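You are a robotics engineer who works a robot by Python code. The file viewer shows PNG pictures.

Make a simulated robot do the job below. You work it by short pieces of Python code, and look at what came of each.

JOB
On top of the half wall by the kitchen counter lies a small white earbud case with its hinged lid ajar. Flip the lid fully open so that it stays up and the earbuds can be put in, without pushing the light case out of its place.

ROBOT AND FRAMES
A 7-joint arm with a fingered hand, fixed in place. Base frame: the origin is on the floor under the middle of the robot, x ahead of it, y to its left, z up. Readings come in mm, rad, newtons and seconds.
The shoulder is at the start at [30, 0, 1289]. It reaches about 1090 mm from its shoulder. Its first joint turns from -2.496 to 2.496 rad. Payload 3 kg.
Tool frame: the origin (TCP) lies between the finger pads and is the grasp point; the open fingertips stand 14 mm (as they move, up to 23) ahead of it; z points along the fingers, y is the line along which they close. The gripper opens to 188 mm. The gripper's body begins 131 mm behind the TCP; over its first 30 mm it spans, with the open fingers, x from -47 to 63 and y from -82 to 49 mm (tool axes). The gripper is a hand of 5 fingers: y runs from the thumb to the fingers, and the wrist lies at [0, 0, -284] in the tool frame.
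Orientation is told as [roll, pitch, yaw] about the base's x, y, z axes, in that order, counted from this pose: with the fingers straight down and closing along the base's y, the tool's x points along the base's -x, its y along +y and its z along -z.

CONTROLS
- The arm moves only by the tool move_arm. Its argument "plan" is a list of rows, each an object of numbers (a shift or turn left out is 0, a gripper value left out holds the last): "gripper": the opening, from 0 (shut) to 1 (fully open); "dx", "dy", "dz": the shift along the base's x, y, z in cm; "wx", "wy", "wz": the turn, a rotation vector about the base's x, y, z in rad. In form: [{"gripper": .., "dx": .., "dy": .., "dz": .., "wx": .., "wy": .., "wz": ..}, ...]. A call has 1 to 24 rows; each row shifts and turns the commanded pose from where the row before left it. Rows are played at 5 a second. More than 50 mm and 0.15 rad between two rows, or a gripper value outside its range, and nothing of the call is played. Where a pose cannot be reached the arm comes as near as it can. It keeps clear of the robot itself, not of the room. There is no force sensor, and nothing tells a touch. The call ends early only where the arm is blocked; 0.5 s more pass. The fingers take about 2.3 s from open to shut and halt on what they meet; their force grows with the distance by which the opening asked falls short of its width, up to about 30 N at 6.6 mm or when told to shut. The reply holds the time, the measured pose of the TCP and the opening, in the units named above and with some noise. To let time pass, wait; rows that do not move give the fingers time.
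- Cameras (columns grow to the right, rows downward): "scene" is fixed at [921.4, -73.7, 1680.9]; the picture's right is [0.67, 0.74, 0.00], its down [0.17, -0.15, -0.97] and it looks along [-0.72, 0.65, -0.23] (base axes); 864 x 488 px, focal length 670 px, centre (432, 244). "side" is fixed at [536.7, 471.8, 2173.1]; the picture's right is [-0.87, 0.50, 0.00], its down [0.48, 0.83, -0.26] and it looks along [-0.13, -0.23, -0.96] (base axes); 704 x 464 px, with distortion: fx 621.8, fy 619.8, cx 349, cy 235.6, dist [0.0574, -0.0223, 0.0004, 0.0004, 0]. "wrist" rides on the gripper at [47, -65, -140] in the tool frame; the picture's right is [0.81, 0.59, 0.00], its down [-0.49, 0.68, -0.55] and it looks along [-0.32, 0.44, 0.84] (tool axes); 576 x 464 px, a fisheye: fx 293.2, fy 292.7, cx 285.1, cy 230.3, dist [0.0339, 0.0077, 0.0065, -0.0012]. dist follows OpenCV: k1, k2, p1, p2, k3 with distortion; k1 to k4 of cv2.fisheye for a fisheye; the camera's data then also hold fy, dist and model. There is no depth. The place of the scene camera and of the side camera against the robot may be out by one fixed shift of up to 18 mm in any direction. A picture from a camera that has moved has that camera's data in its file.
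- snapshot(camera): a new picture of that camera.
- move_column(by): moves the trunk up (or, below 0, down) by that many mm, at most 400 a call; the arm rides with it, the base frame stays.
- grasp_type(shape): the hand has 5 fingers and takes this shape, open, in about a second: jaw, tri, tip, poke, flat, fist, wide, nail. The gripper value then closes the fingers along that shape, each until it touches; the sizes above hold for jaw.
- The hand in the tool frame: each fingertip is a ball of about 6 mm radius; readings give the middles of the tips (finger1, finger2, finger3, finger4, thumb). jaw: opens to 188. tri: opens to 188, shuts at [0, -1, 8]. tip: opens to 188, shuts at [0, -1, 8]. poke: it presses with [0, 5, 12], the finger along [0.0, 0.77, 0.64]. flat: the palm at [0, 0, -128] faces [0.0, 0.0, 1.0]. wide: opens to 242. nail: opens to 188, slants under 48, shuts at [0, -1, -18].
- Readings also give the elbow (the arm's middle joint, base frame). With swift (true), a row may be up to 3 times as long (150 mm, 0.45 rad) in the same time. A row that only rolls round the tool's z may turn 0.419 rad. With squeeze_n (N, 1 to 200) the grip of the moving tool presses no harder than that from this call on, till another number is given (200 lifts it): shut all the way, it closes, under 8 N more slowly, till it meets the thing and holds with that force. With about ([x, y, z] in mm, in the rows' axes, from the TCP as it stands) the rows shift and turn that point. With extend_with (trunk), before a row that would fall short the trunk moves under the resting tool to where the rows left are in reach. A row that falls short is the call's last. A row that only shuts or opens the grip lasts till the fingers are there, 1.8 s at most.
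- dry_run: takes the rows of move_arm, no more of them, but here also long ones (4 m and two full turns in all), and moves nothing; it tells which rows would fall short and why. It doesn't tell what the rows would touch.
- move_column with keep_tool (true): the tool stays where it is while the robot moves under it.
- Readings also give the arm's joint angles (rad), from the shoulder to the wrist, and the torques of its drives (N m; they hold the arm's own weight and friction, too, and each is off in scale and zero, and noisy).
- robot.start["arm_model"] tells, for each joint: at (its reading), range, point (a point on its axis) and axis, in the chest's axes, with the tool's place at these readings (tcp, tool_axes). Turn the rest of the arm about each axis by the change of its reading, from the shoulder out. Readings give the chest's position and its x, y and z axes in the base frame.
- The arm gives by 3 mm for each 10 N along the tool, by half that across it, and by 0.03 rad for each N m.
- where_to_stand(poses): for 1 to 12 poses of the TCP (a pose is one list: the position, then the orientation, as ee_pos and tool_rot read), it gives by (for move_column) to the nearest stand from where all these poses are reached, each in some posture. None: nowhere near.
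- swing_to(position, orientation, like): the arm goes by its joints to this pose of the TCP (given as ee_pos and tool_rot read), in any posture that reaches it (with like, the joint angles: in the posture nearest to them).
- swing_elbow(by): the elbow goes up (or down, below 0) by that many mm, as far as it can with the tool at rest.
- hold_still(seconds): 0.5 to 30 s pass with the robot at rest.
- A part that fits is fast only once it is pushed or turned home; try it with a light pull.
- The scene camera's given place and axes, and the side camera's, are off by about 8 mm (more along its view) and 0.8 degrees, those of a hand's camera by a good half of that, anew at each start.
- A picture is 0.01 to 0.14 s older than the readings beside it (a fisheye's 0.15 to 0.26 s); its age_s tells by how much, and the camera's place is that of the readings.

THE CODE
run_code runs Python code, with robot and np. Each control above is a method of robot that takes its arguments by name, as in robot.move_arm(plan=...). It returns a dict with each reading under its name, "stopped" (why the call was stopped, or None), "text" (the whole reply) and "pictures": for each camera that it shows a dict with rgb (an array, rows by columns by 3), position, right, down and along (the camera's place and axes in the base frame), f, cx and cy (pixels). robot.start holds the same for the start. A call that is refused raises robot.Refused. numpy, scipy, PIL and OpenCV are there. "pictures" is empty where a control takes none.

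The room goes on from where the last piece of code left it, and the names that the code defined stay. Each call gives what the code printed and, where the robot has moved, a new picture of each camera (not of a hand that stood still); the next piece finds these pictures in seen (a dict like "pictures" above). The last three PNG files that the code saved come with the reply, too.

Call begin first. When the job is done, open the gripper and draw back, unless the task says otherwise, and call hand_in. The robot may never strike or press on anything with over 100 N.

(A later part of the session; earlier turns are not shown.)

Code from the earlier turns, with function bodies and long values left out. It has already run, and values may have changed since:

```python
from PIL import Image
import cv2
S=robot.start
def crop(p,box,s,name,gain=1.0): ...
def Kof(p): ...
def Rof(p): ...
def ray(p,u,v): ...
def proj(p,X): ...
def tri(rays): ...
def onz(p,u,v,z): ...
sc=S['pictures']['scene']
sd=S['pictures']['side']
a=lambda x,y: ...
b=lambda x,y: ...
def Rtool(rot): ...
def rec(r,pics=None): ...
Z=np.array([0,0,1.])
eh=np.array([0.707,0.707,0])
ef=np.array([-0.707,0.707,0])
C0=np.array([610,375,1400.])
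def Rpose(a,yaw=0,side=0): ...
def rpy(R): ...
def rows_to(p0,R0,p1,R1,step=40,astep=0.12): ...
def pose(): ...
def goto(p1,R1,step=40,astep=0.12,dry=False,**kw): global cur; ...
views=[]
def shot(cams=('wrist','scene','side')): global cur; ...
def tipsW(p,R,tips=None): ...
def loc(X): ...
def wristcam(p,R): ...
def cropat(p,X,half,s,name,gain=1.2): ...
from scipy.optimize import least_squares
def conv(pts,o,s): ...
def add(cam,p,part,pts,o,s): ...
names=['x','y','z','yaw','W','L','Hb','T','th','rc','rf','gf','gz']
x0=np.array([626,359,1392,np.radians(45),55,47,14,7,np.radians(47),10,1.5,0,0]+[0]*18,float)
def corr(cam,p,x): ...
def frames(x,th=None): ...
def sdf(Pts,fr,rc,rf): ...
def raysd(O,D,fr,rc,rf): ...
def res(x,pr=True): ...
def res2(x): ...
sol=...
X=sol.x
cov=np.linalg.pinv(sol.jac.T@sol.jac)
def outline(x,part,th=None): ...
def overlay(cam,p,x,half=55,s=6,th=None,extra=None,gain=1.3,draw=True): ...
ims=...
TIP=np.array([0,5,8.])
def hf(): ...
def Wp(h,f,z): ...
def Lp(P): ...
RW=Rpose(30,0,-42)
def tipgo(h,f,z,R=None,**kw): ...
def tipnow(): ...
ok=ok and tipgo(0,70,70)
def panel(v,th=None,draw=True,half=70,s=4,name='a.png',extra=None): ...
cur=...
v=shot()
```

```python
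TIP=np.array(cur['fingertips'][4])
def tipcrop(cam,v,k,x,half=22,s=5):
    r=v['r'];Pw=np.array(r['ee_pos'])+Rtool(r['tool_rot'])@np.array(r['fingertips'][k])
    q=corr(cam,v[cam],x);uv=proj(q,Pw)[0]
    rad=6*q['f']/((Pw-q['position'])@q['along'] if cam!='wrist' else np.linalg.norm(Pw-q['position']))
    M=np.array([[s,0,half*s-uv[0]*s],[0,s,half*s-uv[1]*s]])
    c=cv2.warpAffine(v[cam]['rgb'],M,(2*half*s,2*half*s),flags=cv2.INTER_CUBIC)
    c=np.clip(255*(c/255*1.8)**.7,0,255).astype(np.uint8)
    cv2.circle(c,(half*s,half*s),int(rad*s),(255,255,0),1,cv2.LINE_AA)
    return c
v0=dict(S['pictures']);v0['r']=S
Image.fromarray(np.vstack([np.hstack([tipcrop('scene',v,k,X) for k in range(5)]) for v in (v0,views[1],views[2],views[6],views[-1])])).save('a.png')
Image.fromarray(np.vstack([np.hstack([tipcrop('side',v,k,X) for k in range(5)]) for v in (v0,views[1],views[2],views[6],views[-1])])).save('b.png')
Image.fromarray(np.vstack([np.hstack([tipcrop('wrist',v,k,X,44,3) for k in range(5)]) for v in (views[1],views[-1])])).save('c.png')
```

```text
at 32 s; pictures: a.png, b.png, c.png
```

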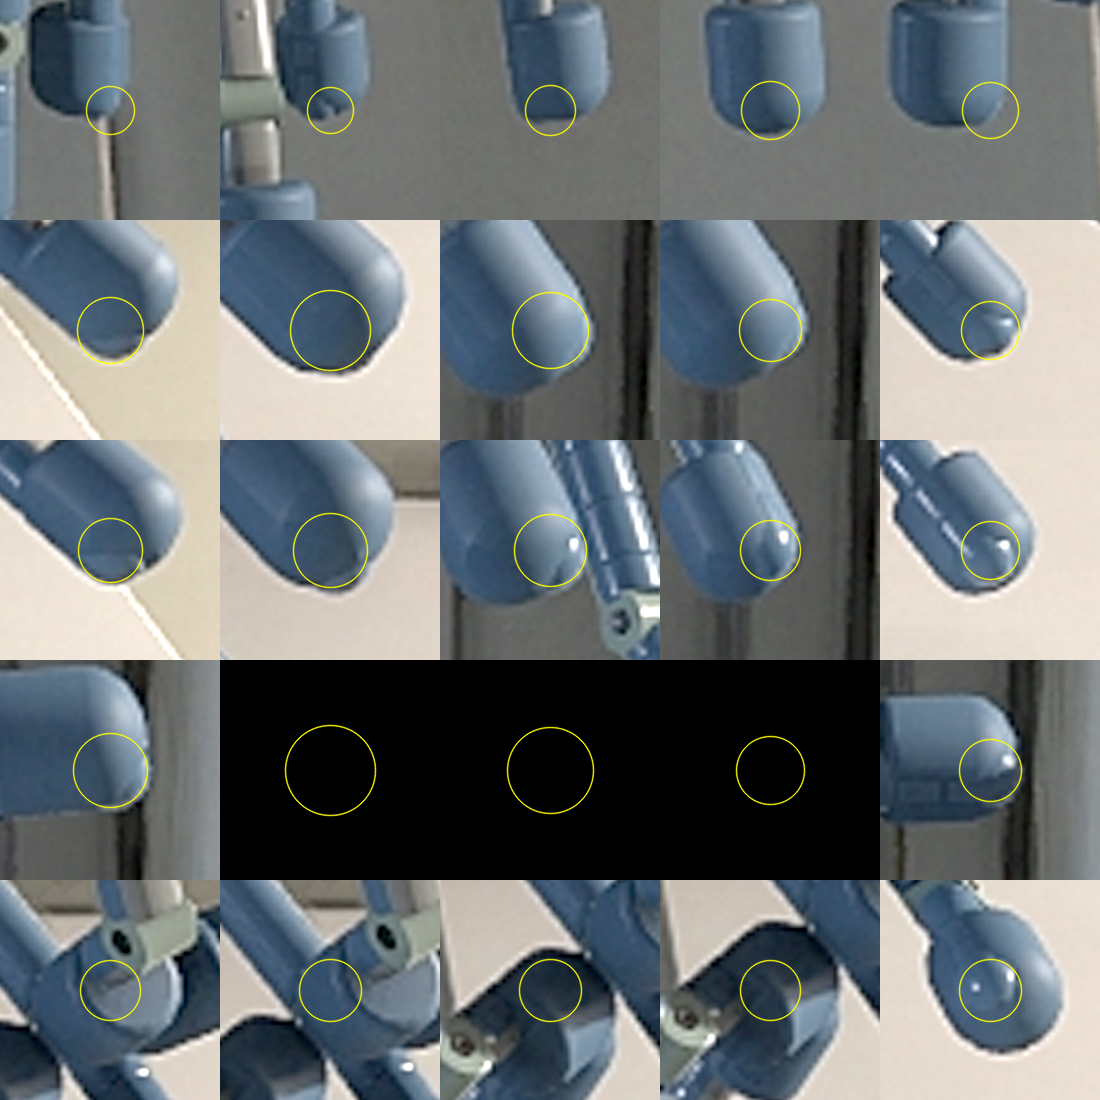

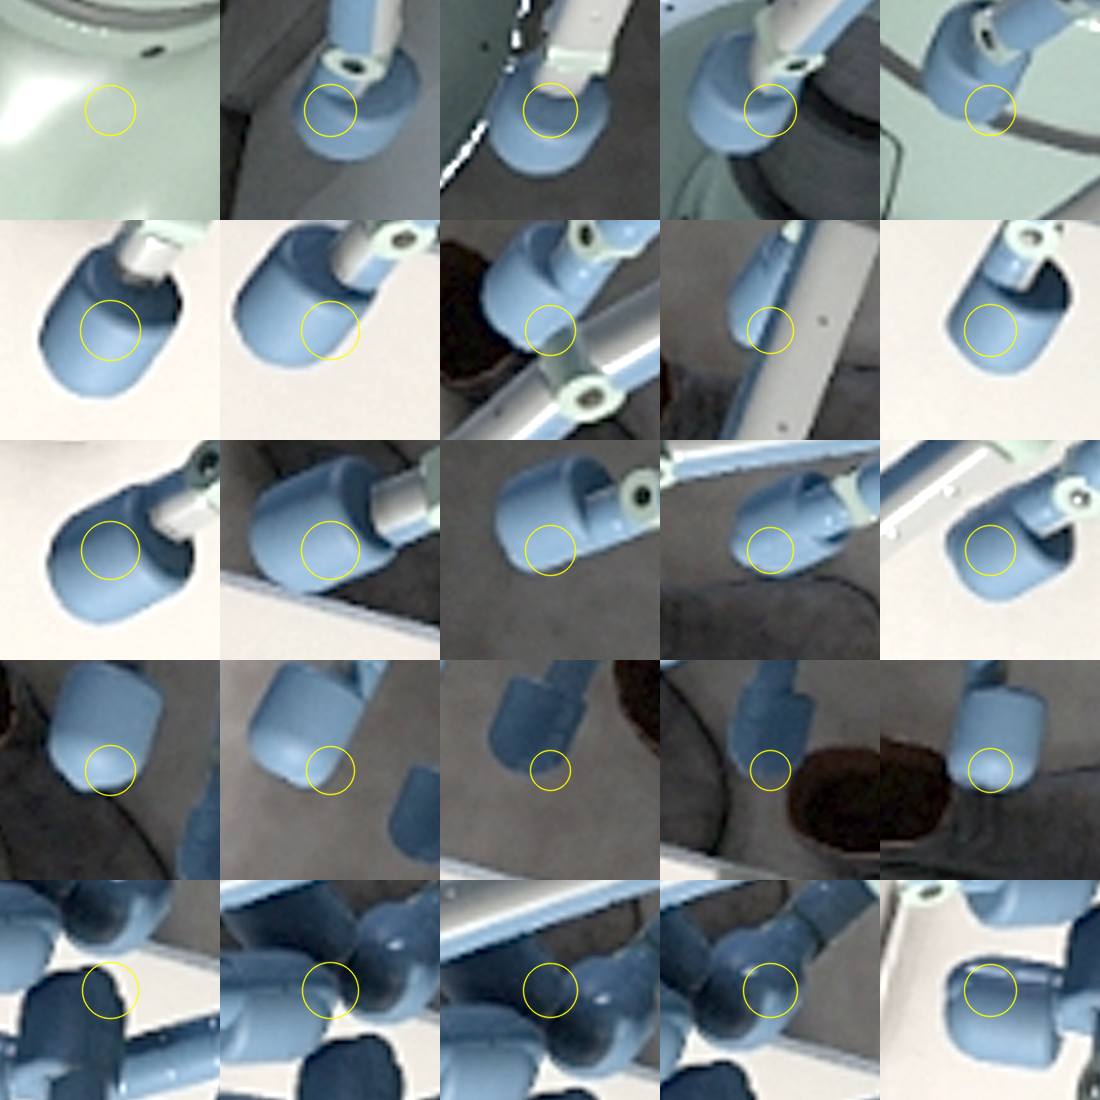

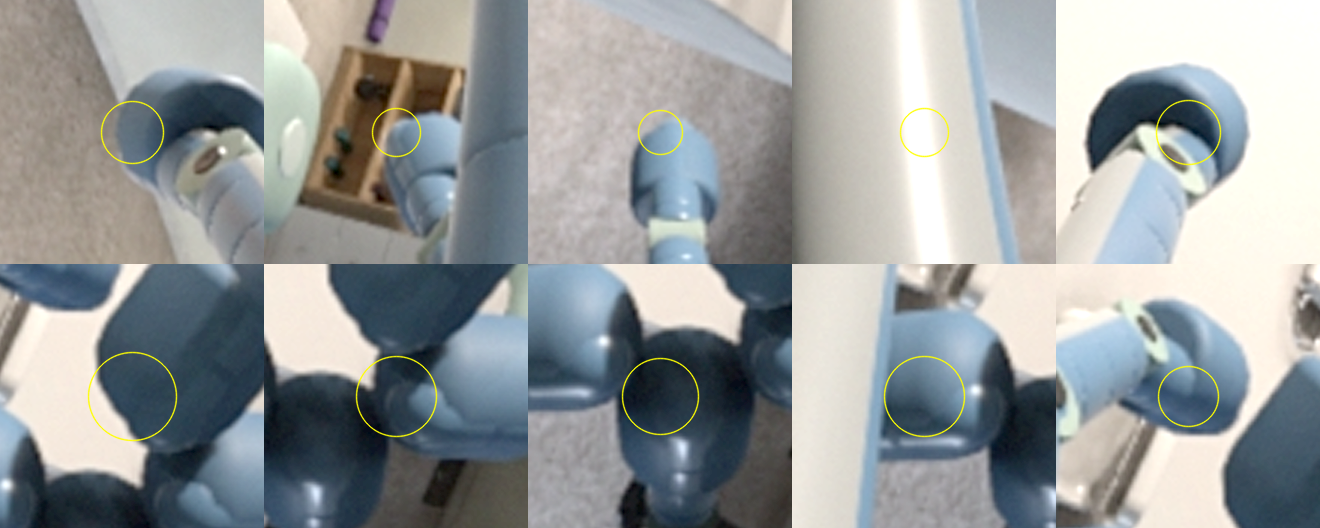

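```python
tipobs=[]
def addtip(cam,v,k,off,sig):
    r=v['r'];Pw=np.array(r['ee_pos'])+Rtool(r['tool_rot'])@np.array(r['fingertips'][k])
    tipobs.append((cam,v[cam],Pw,proj(corr(cam,v[cam],X),Pw)[0]+off,sig))
for k in (0,2,3,4): addtip('scene',v0,k,(-1.2,-2.5),1.5)
for v in (views[1],views[2]):
    for k in (0,1,2,4): addtip('scene',v,k,(0.3,-0.3),1.2)
addtip('scene',views[-1],4,(0.3,0),1);addtip('scene',views[6],4,(0,-.5),1);addtip('scene',views[6],0,(0,0),1)
for k in (0,1,2,3,4): addtip('side',views[6],k,(-2,-1.5),1.5)
addtip('side',views[-1],4,(-2.5,0),1)
addtip('side',views[1],1,(-2.5,-0.5),1.5);addtip('side',views[2],1,(-3,0),1.5);addtip('side',views[2],2,(-2,-1),1.5)
addtip('wrist',views[1],2,(5,2),1.5);addtip('wrist',views[-1],2,(7,1),2);addtip('wrist',views[1],1,(5,2),2)
def res3(x):
    return np.r_[res(x),(x[10]-2)/0.2,(x[9]-9)/2,np.concatenate([(proj(corr(c,p,x),Pw)[0]-uv)/s for c,p,Pw,uv,s in tipobs])]
xs=np.where(np.isin(np.arange(31),[3,8,16,17,18,22,23,24,28,29,30]),0.01,1)
x1=X.copy();x1[10]=2;x1[9]=9
sol=least_squares(res3,x1,loss='soft_l1',x_scale=xs)
Xold=X.copy();X=sol.x;cov=np.linalg.pinv(sol.jac.T@sol.jac)
for i,n in enumerate(names): print(n,round(X[i],3),'+-',round(np.sqrt(cov[i,i]),3))
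print(np.degrees(X[[3,8]]),X[13:].reshape(3,6),np.std(res(X,False))*.6)
print('old hinge in new frame',Lp(Xold[:3]))
RW=Rpose(35,0,-40)
print(tipgo(0,68,22,step=20))
v=shot()
print(cur['text'],Lp(tipnow()))
panel(v,half=70,s=3)
```

```text
x 610.338 +- 0.467
y 364.745 +- 0.504
z 1390.411 +- 0.594
yaw 0.788 +- 0.007
W 52.249 +- 0.324
L 43.061 +- 0.437
Hb 11.163 +- 0.497
T 6.087 +- 0.304
th 0.784 +- 0.009
rc 7.85 +- 0.689
rf 2.072 +- 0.206
gf 0.385 +- 0.323
gz 0.392 +- 0.488
[45.166 44.936] [[-8.123  2.669 -5.089 -0.001 -0.014  0.001]
 [-3.939 -3.771 -0.715  0.004 -0.     0.002]
 [ 4.679 -6.244  2.279 -0.002 -0.005  0.002]] 0.47528461160461877
old hinge in new frame [[-0.18  -2.751  0.682]]
True
time: 33.4
ee_pos: [555.6, 412.5, 1417.1]
tool_rot: [0.615, 0.698, -2.358]
grip_width: 0.0
shape: poke
fingertips: [[14.7, -5.0, -51.4], [9.0, 12.7, -51.6], [-9.4, 12.9, -49.9], [-15.7, -5.4, -50.9], [0.3, -0.1, 6.8]]
joint angles: [-0.524, 0.218, -0.421, 0.279, -0.279, 0.29, 2.396]
joint torques: [-0.17, -12.53, 4.62, -3.45, -1.03, -0.05, 0.01]
elbow: [172.2, 293.4, 1695.5]
trunk travel left (down, up): [-457.0, 33.0]
chest position: [-0.6, -0.4, 1435.5]
chest axes: [[1.0, 0.0, 0.0], [0.0, 1.0, 0.0], [0.0, 0.0, 1.0]] [[-0.909 68.628 22.582]]
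at 33 s; pictures: scene, wrist, side, a.png
```

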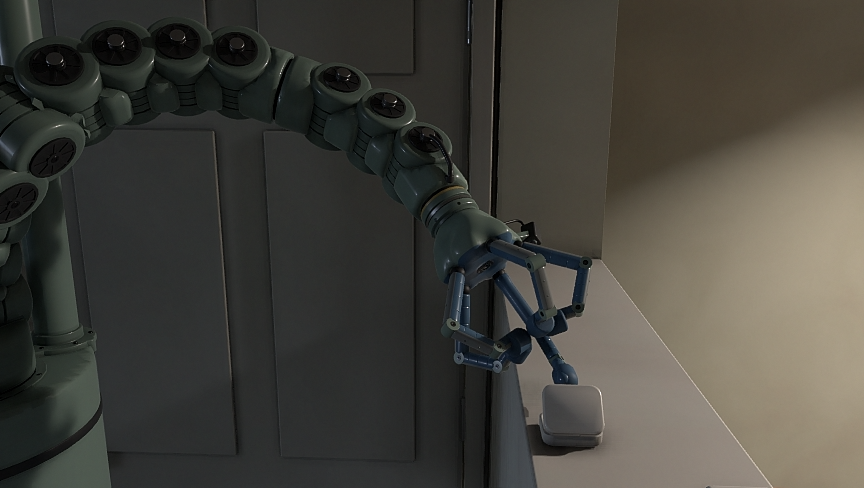

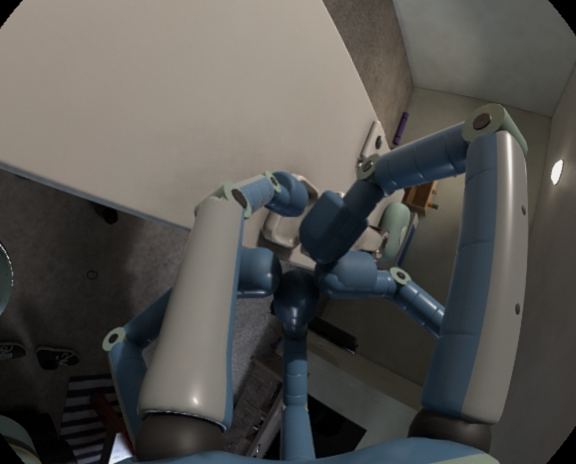

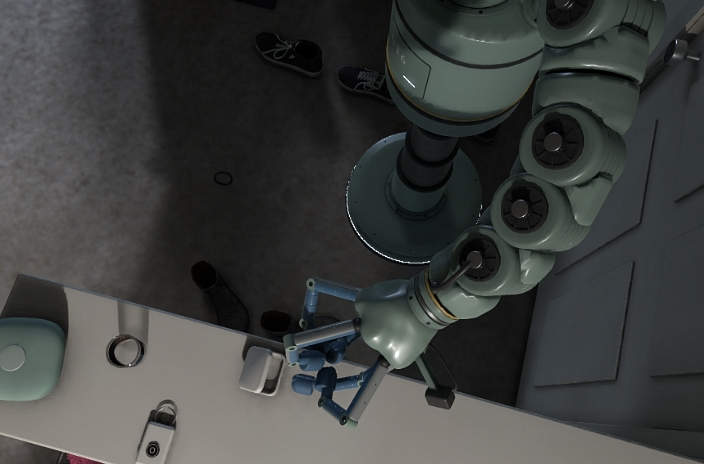

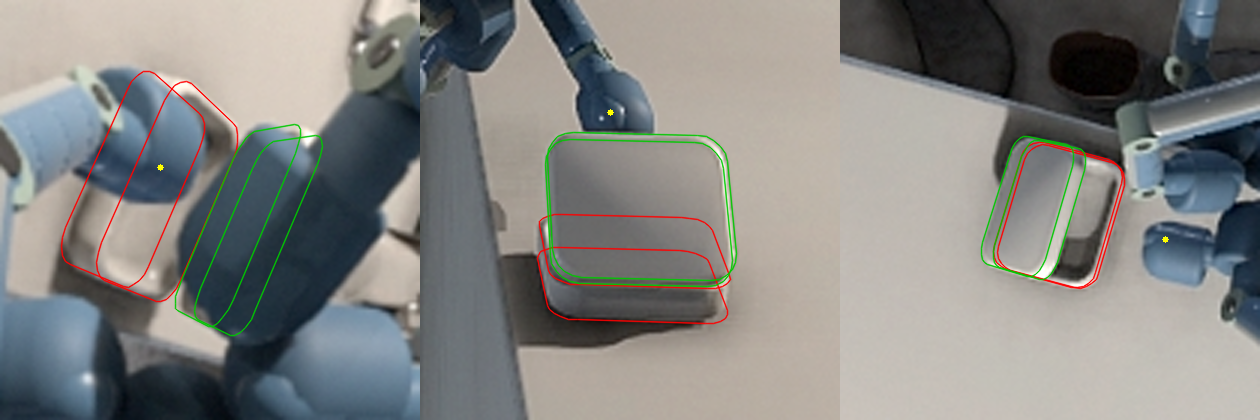

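```python
ref=views[-1]
print(tipgo(-1,55,18.5,step=5))
print(Lp(tipnow()))
print(tipgo(-1,44,18.5,step=3))
v=shot();i1=panel(v,half=55,s=4,name=None);print(Lp(tipnow()),cur['fingertips'][4])
print(tipgo(-1,36,18.5,step=2))
v=shot();i2=panel(v,half=55,s=4,name=None);print(Lp(tipnow()),cur['fingertips'][4])
Image.fromarray(np.vstack([i1,i2])).save('a.png')
```

```text
True
[[-1.163 54.133 17.982]]
True
[[-1.857 44.026 18.354]] [0.3, -0.1, 6.8]
True
[[ 0.694 35.825 17.172]] [0.3, -0.1, 6.8]
at 38 s; pictures: scene, wrist, side, a.png
```

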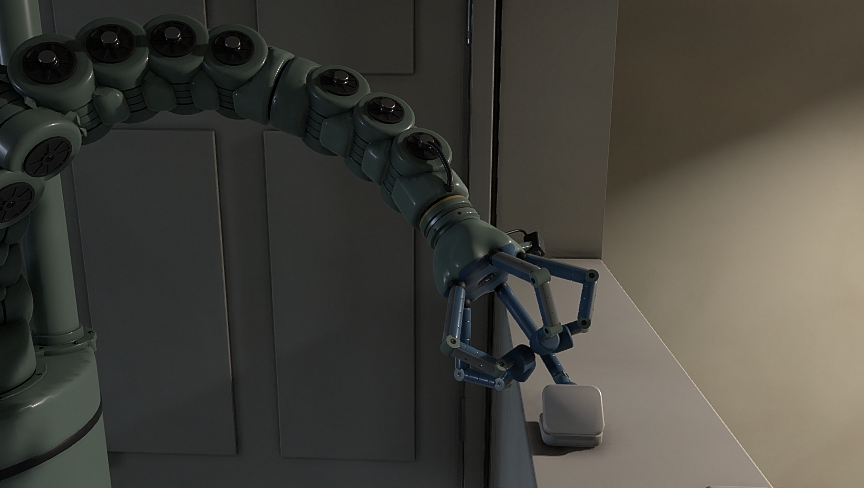

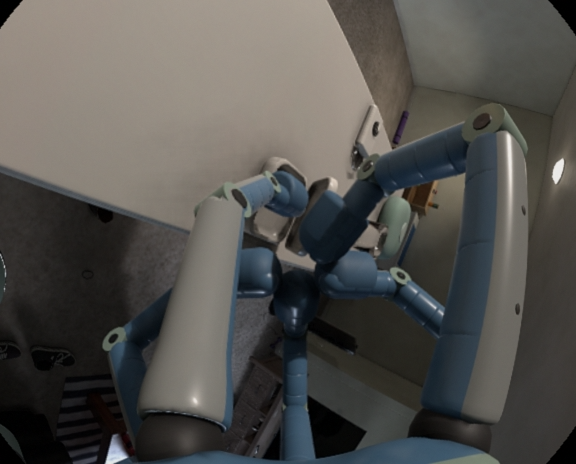

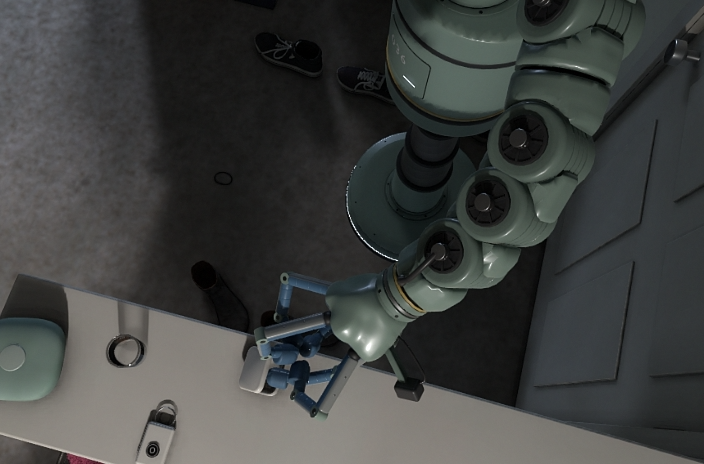

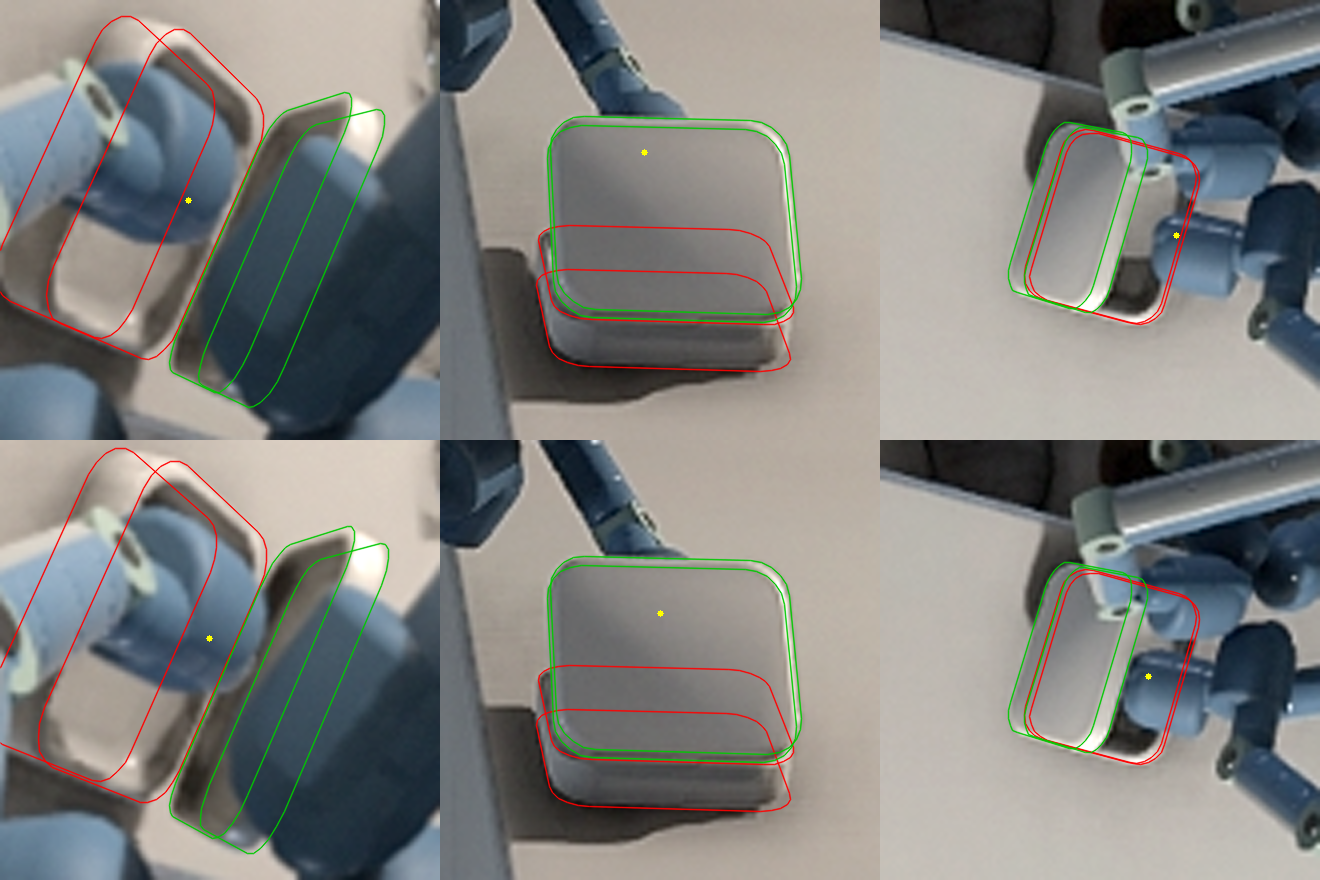

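```python
from scipy.ndimage import map_coordinates,gaussian_filter
cmd=np.array([-1,36,18.0])
def step_to(pts):
    global cur,cmd
    rows=[]
    for p in pts:
        p=np.array(p,float);d=(Wp(*p)-Wp(*cmd))/10;cmd=p
        rows.append(dict(dx=float(d[0]),dy=float(d[1]),dz=float(d[2])))
    cur=robot.move_arm(plan=rows)
    if cur['stopped']: print('STOPPED',cur['stopped'])
def arcpt(th,r=35,h=-1):
    t=np.radians(th);return [h,r*np.cos(t)+6*np.sin(t)+.4,r*np.sin(t)-6*np.cos(t)+.4]
def gray(p): return p['rgb'].astype(float).mean(2)
def shift(p,p0,box):
    x0,y0,x1,y1=box;yy,xx=np.mgrid[y0:y1,x0:x1].astype(float)
    A=gaussian_filter(gray(p0),.7)[y0:y1,x0:x1];B=gaussian_filter(gray(p),.7)
    def f(q): return (q[2]*map_coordinates(B,[yy+q[1],xx+q[0]],order=1)+q[3]-A).ravel()
    return least_squares(f,[0.01,0.01,1,0],loss='soft_l1',f_scale=3).x[:2]
def balltheta(l):
    f,z=l[1]-.4,l[2]-.4;return np.degrees(np.arctan2(z,f)+np.arcsin(6/np.hypot(f,z)))
def report(v,th=None,half=55,s=4):
    l=Lp(tipnow())[0];t=balltheta(l)
    print('tip',l,'thumb',cur['fingertips'][4],'ball angle %.1f'%t,'base shift scene',shift(v['scene'],ref['scene'],(548,440,602,451)),'side',shift(v['side'],ref['side'],(264,385,280,400)))
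    return panel(v,np.radians(max(t,45) if th is None else th),half=half,s=s,name=None)
step_to([[-1,34,18.5],[-1,32,19],[-1,30.5,20],arcpt(45)])
i1=report(shot())
step_to([arcpt(t) for t in (47,49,51,53,55)])
i2=report(shot())
Image.fromarray(np.vstack([i1,i2])).save('a.png')
```

```text
tip [-0.101 30.099 21.872] thumb [0.3, -0.1, 6.8] ball angle 45.3 base shift scene [-0.018  0.004] side [-0.026  0.024]
tip [ 0.03  26.564 26.072] thumb [0.3, -0.1, 6.8] ball angle 53.9 base shift scene [-0.064  0.053] side [-0.01  0.  ]
at 42 s; pictures: scene, wrist, side, a.png
```

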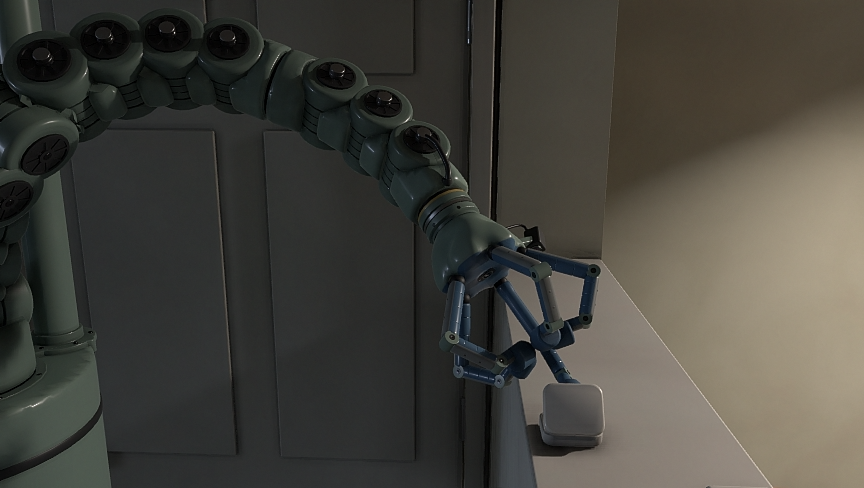

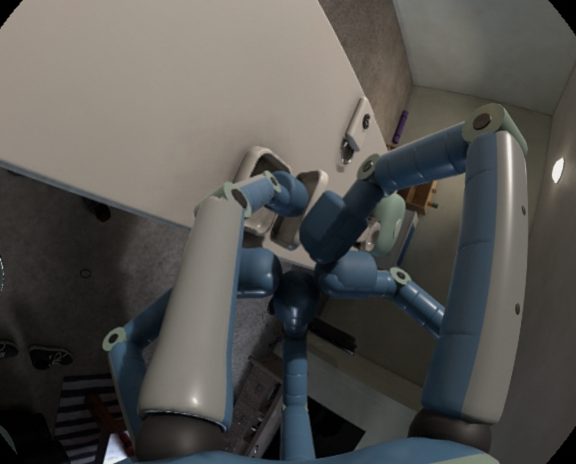

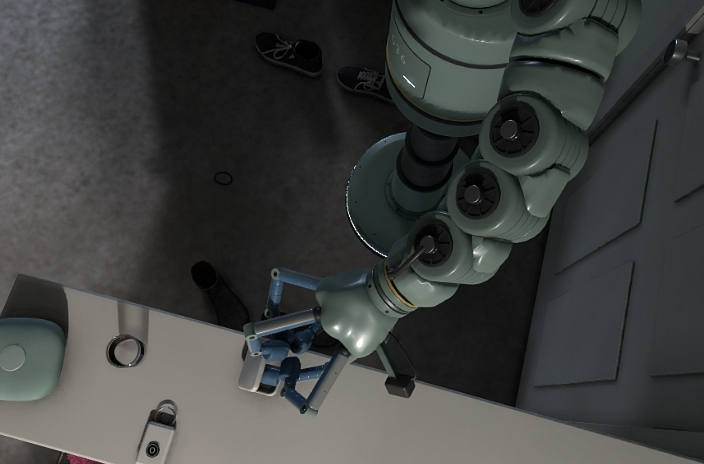

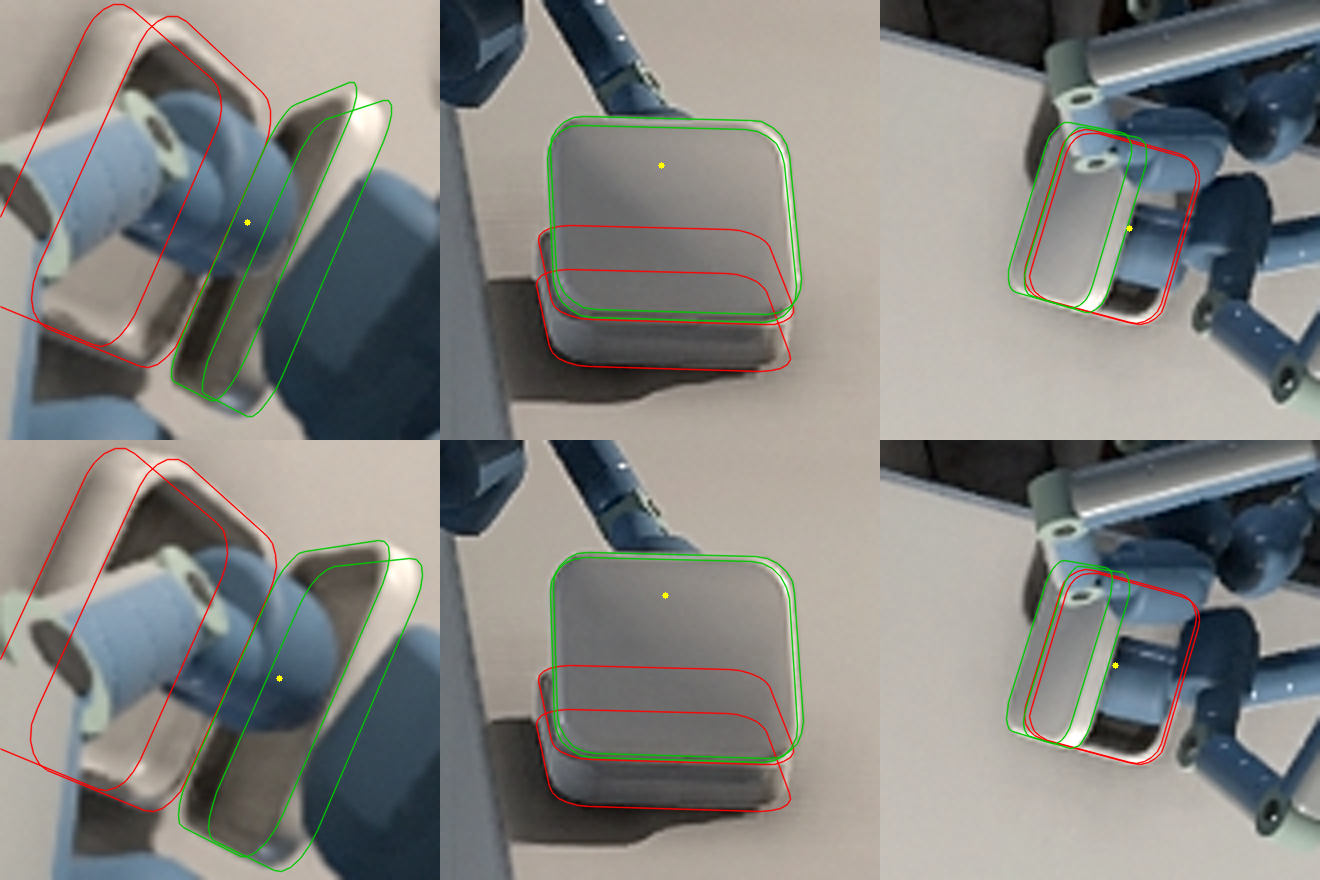

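```python
step_to([arcpt(t,34.5) for t in np.arange(57,70.1,2)])
v=shot();i1=report(v)
s1=shift(v['side'],ref['side'],(264,385,280,400))
ims=[i1]
if np.linalg.norm(s1)<0.6:
    step_to([arcpt(t,34.5) for t in np.arange(71,85.1,2)])
    ims.append(report(shot()))
Image.fromarray(np.vstack(ims)).save('a.png')
```

```text
tip [ 0.222 19.563 29.972] thumb [0.3, -0.1, 6.8] ball angle 66.9 base shift scene [-0.096  0.136] side [-0.42  0.  ]
tip [-0.441 10.443 33.572] thumb [0.3, -0.1, 6.8] ball angle 83.1 base shift scene [0.031 0.215] side [-5.421 -0.506]
at 46 s; pictures: scene, wrist, side, a.png
```

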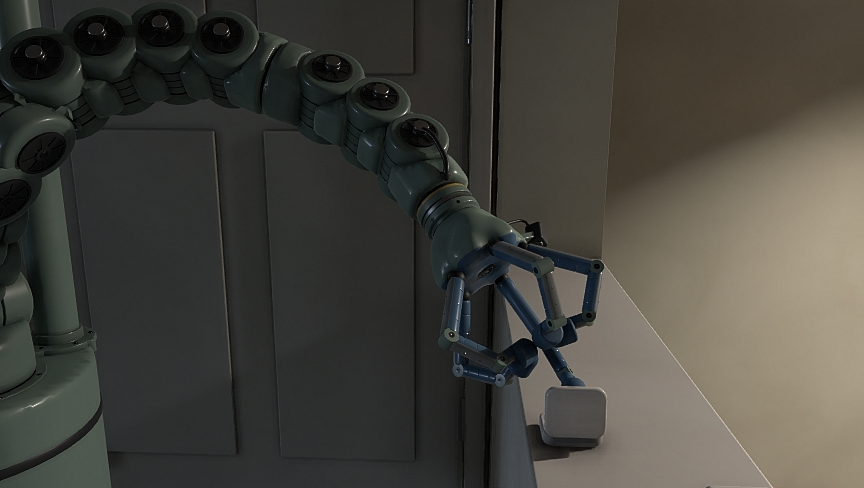

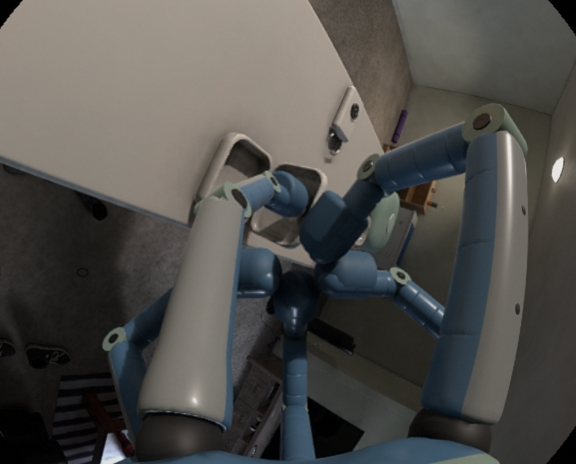

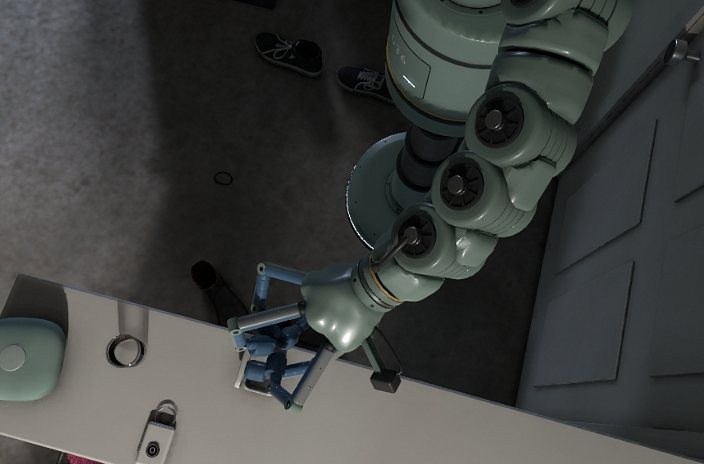

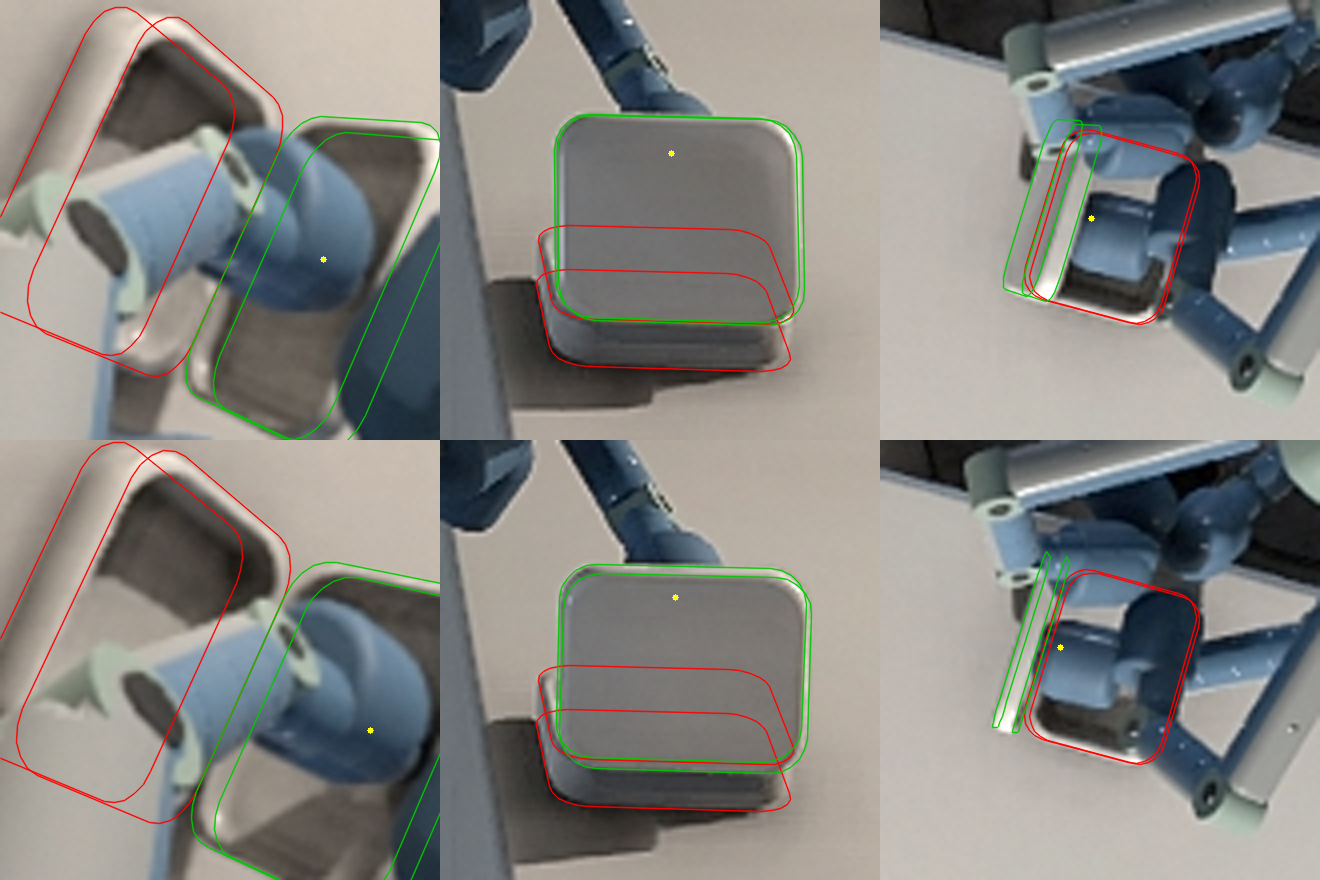

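```python
def ortho(v,cam='wrist',z=0,hr=(-35,35),fr=(-10,55),s=2):
    hh,ff=np.meshgrid(np.arange(hr[0],hr[1],1/s),np.arange(fr[0],fr[1],1/s))
    O,h,f=hf();P=O+hh[...,None]*h+ff[...,None]*f+Z*z
    uv=proj(corr(cam,v[cam],X),P.reshape(-1,3)).reshape(*hh.shape,2).astype(np.float32)
    return {'rgb':cv2.remap(v[cam]['rgb'],uv[...,0],uv[...,1],cv2.INTER_CUBIC)}
refw=ortho(views[-1])
def wshift(v): return shift(ortho(v),refw,(90,70,128,108))/2
def lidangle(v,lo=60,hi=150):
    # lid's top edge in the scene picture, far half (clear of the finger)
    q=corr('scene',v['scene'],X);g=gaussian_filter(gray(v['scene']),.5);out=[]
    ths=np.arange(lo,hi,.25)
    for t in ths:
        c,B,hs=frames(X,np.radians(t))['l']
        # outermost fillet point
        best=None
        P=[c+B[0]*h+B[1]*(hs[1]-2)-B[2]*(hs[2]-2) for h in np.linspace(-15,15,16)]
        uv=proj(q,P);uv[:,1]-=2*1.15
        out.append(np.mean(np.abs(map_coordinates(g,[uv[:,1]+.7,uv[:,0]],order=1)-map_coordinates(g,[uv[:,1]-.7,uv[:,0]],order=1))))
    return ths[np.argmax(out)]
def report(v,th=None,half=70,s=3):
    l=Lp(tipnow())[0];t=balltheta(l);la=lidangle(v,75)
    print('tip',l,'thumb',cur['fingertips'][4],'ball angle %.1f'%t,'lid(scene) %.1f'%la,'base: scene px',shift(v['scene'],ref['scene'],(548,442,602,451)),'wrist mm (h,f)',wshift(v))
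    return panel(v,np.radians(t if th is None else th),half=half,s=s,name=None)
print([wshift(v) for v in views[-3:]],lidangle(views[-1],75))
step_to([arcpt(t,34.5) for t in (87,89,91)])
i1=report(shot())
step_to([arcpt(t,34.5) for t in (93,95,97)])
i2=report(shot())
Image.fromarray(np.vstack([i1,i2])).save('a.png')
Image.fromarray(cv2.resize(np.hstack([ortho(v)['rgb'] for v in views[-4:]]),None,fx=2,fy=2)).save('b.png')
```

```text
[array([0.572, 0.343]), array([-0.191,  1.   ]), array([ 0., -0.])] 79.25
tip [-0.451  7.049 36.672] thumb [0.3, -0.1, 6.8] ball angle 89.0 lid(scene) 85.5 base: scene px [0.134 0.269] wrist mm (h,f) [-0.534  1.572]
tip [-0.678  1.746 35.072] thumb [0.3, -0.1, 6.8] ball angle 97.7 lid(scene) 93.2 base: scene px [0.15  0.278] wrist mm (h,f) [-1.092 -0.368]
at 49 s; pictures: scene, wrist, side, a.png, b.png
```

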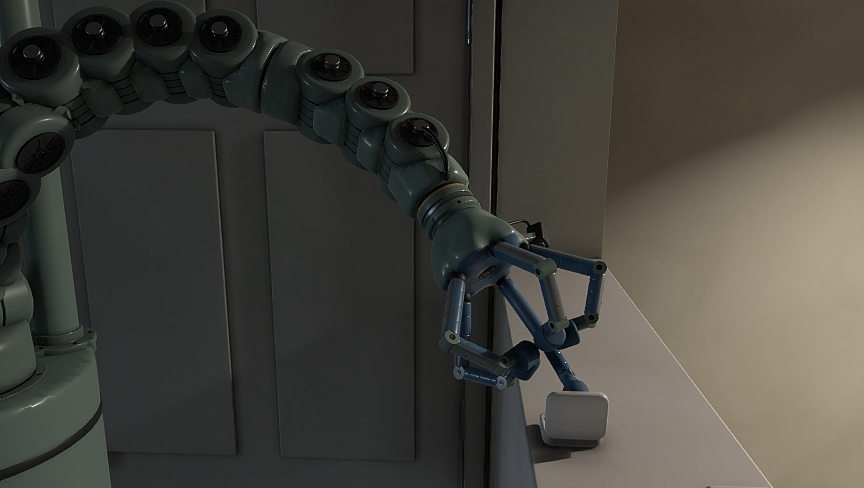

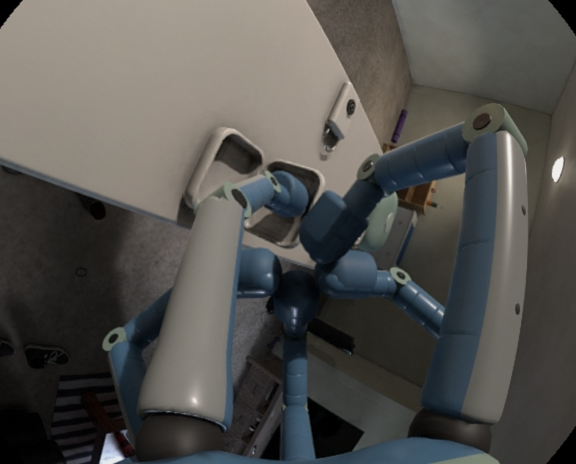

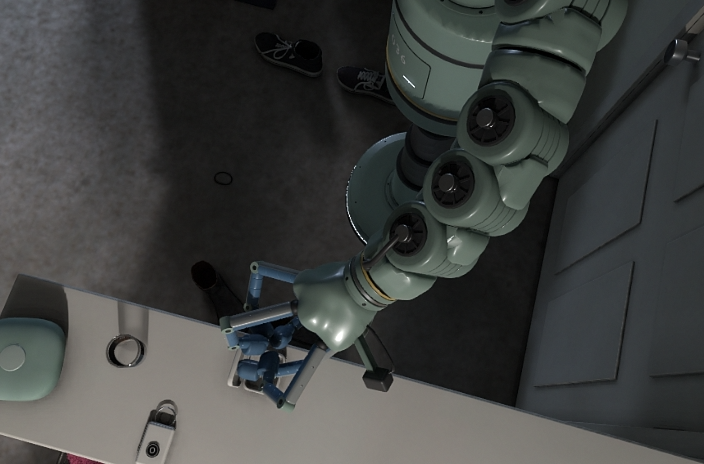

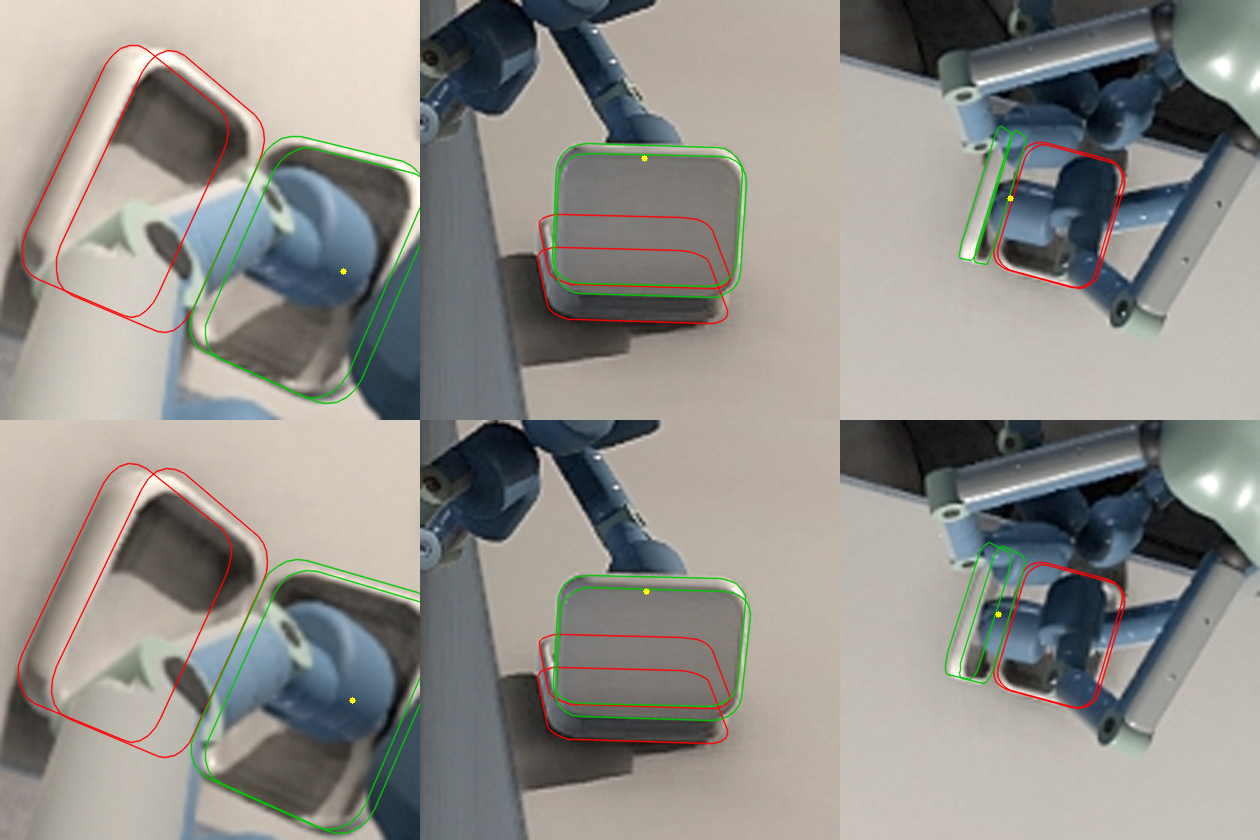

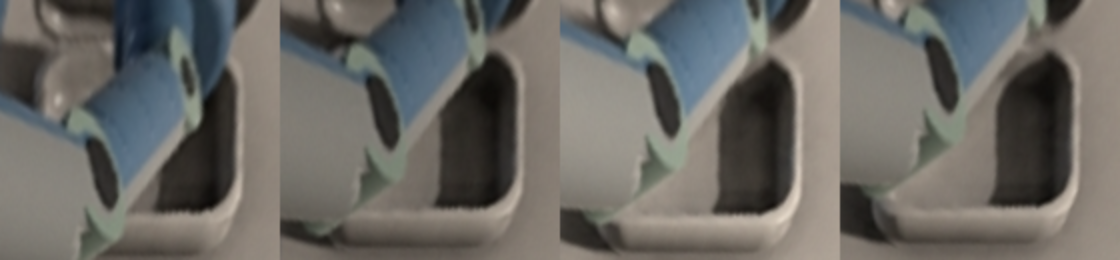

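```python
ref2=views[-1]
def chk(v):
    a=shift(v['scene'],ref2['scene'],(548,443,602,451));b=shift(v['scene'],ref2['scene'],(536,410,545,440));c=shift(v['side'],ref2['side'],(243,386,264,398))
    print('   vs 96deg: rear edge',a,'left edge',b,'side far edge',c);return a,b,c
ims=[]
for t in (101,105,109):
    step_to([arcpt(t-2,34),arcpt(t,34)])
    v=shot();ims.append(report(v));a,b,c=chk(v)
    if abs(a[1])>.3 or abs(b[1])>.6: print('base moves');break
Image.fromarray(np.vstack(ims)).save('a.png')
```

```text
tip [ 0.517 -0.591 34.572] thumb [0.3, -0.1, 6.8] ball angle 101.8 lid(scene) 97.2 base: scene px [0.168 0.289] wrist mm (h,f) [-0.971  1.193]
   vs 96deg: rear edge [-0.045  0.019] left edge [-0.024 -0.019] side far edge [-0.561 -0.155]
tip [-0.338 -2.851 33.872] thumb [0.3, -0.1, 6.8] ball angle 105.8 lid(scene) 101.5 base: scene px [0.203 0.277] wrist mm (h,f) [-0.209  1.393]
   vs 96deg: rear edge [-0.036  0.013] left edge [0.028 0.064] side far edge [-0.39  -0.082]
tip [ 1.283 -4.765 35.172] thumb [0.3, -0.1, 6.8] ball angle 108.3 lid(scene) 104.8 base: scene px [0.214 1.028] wrist mm (h,f) [-0.356  0.307]
   vs 96deg: rear edge [0.179 0.638] left edge [0.073 0.381] side far edge [-2.803 -0.82 ]
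base moves
at 52 s; pictures: scene, wrist, side, a.png
```

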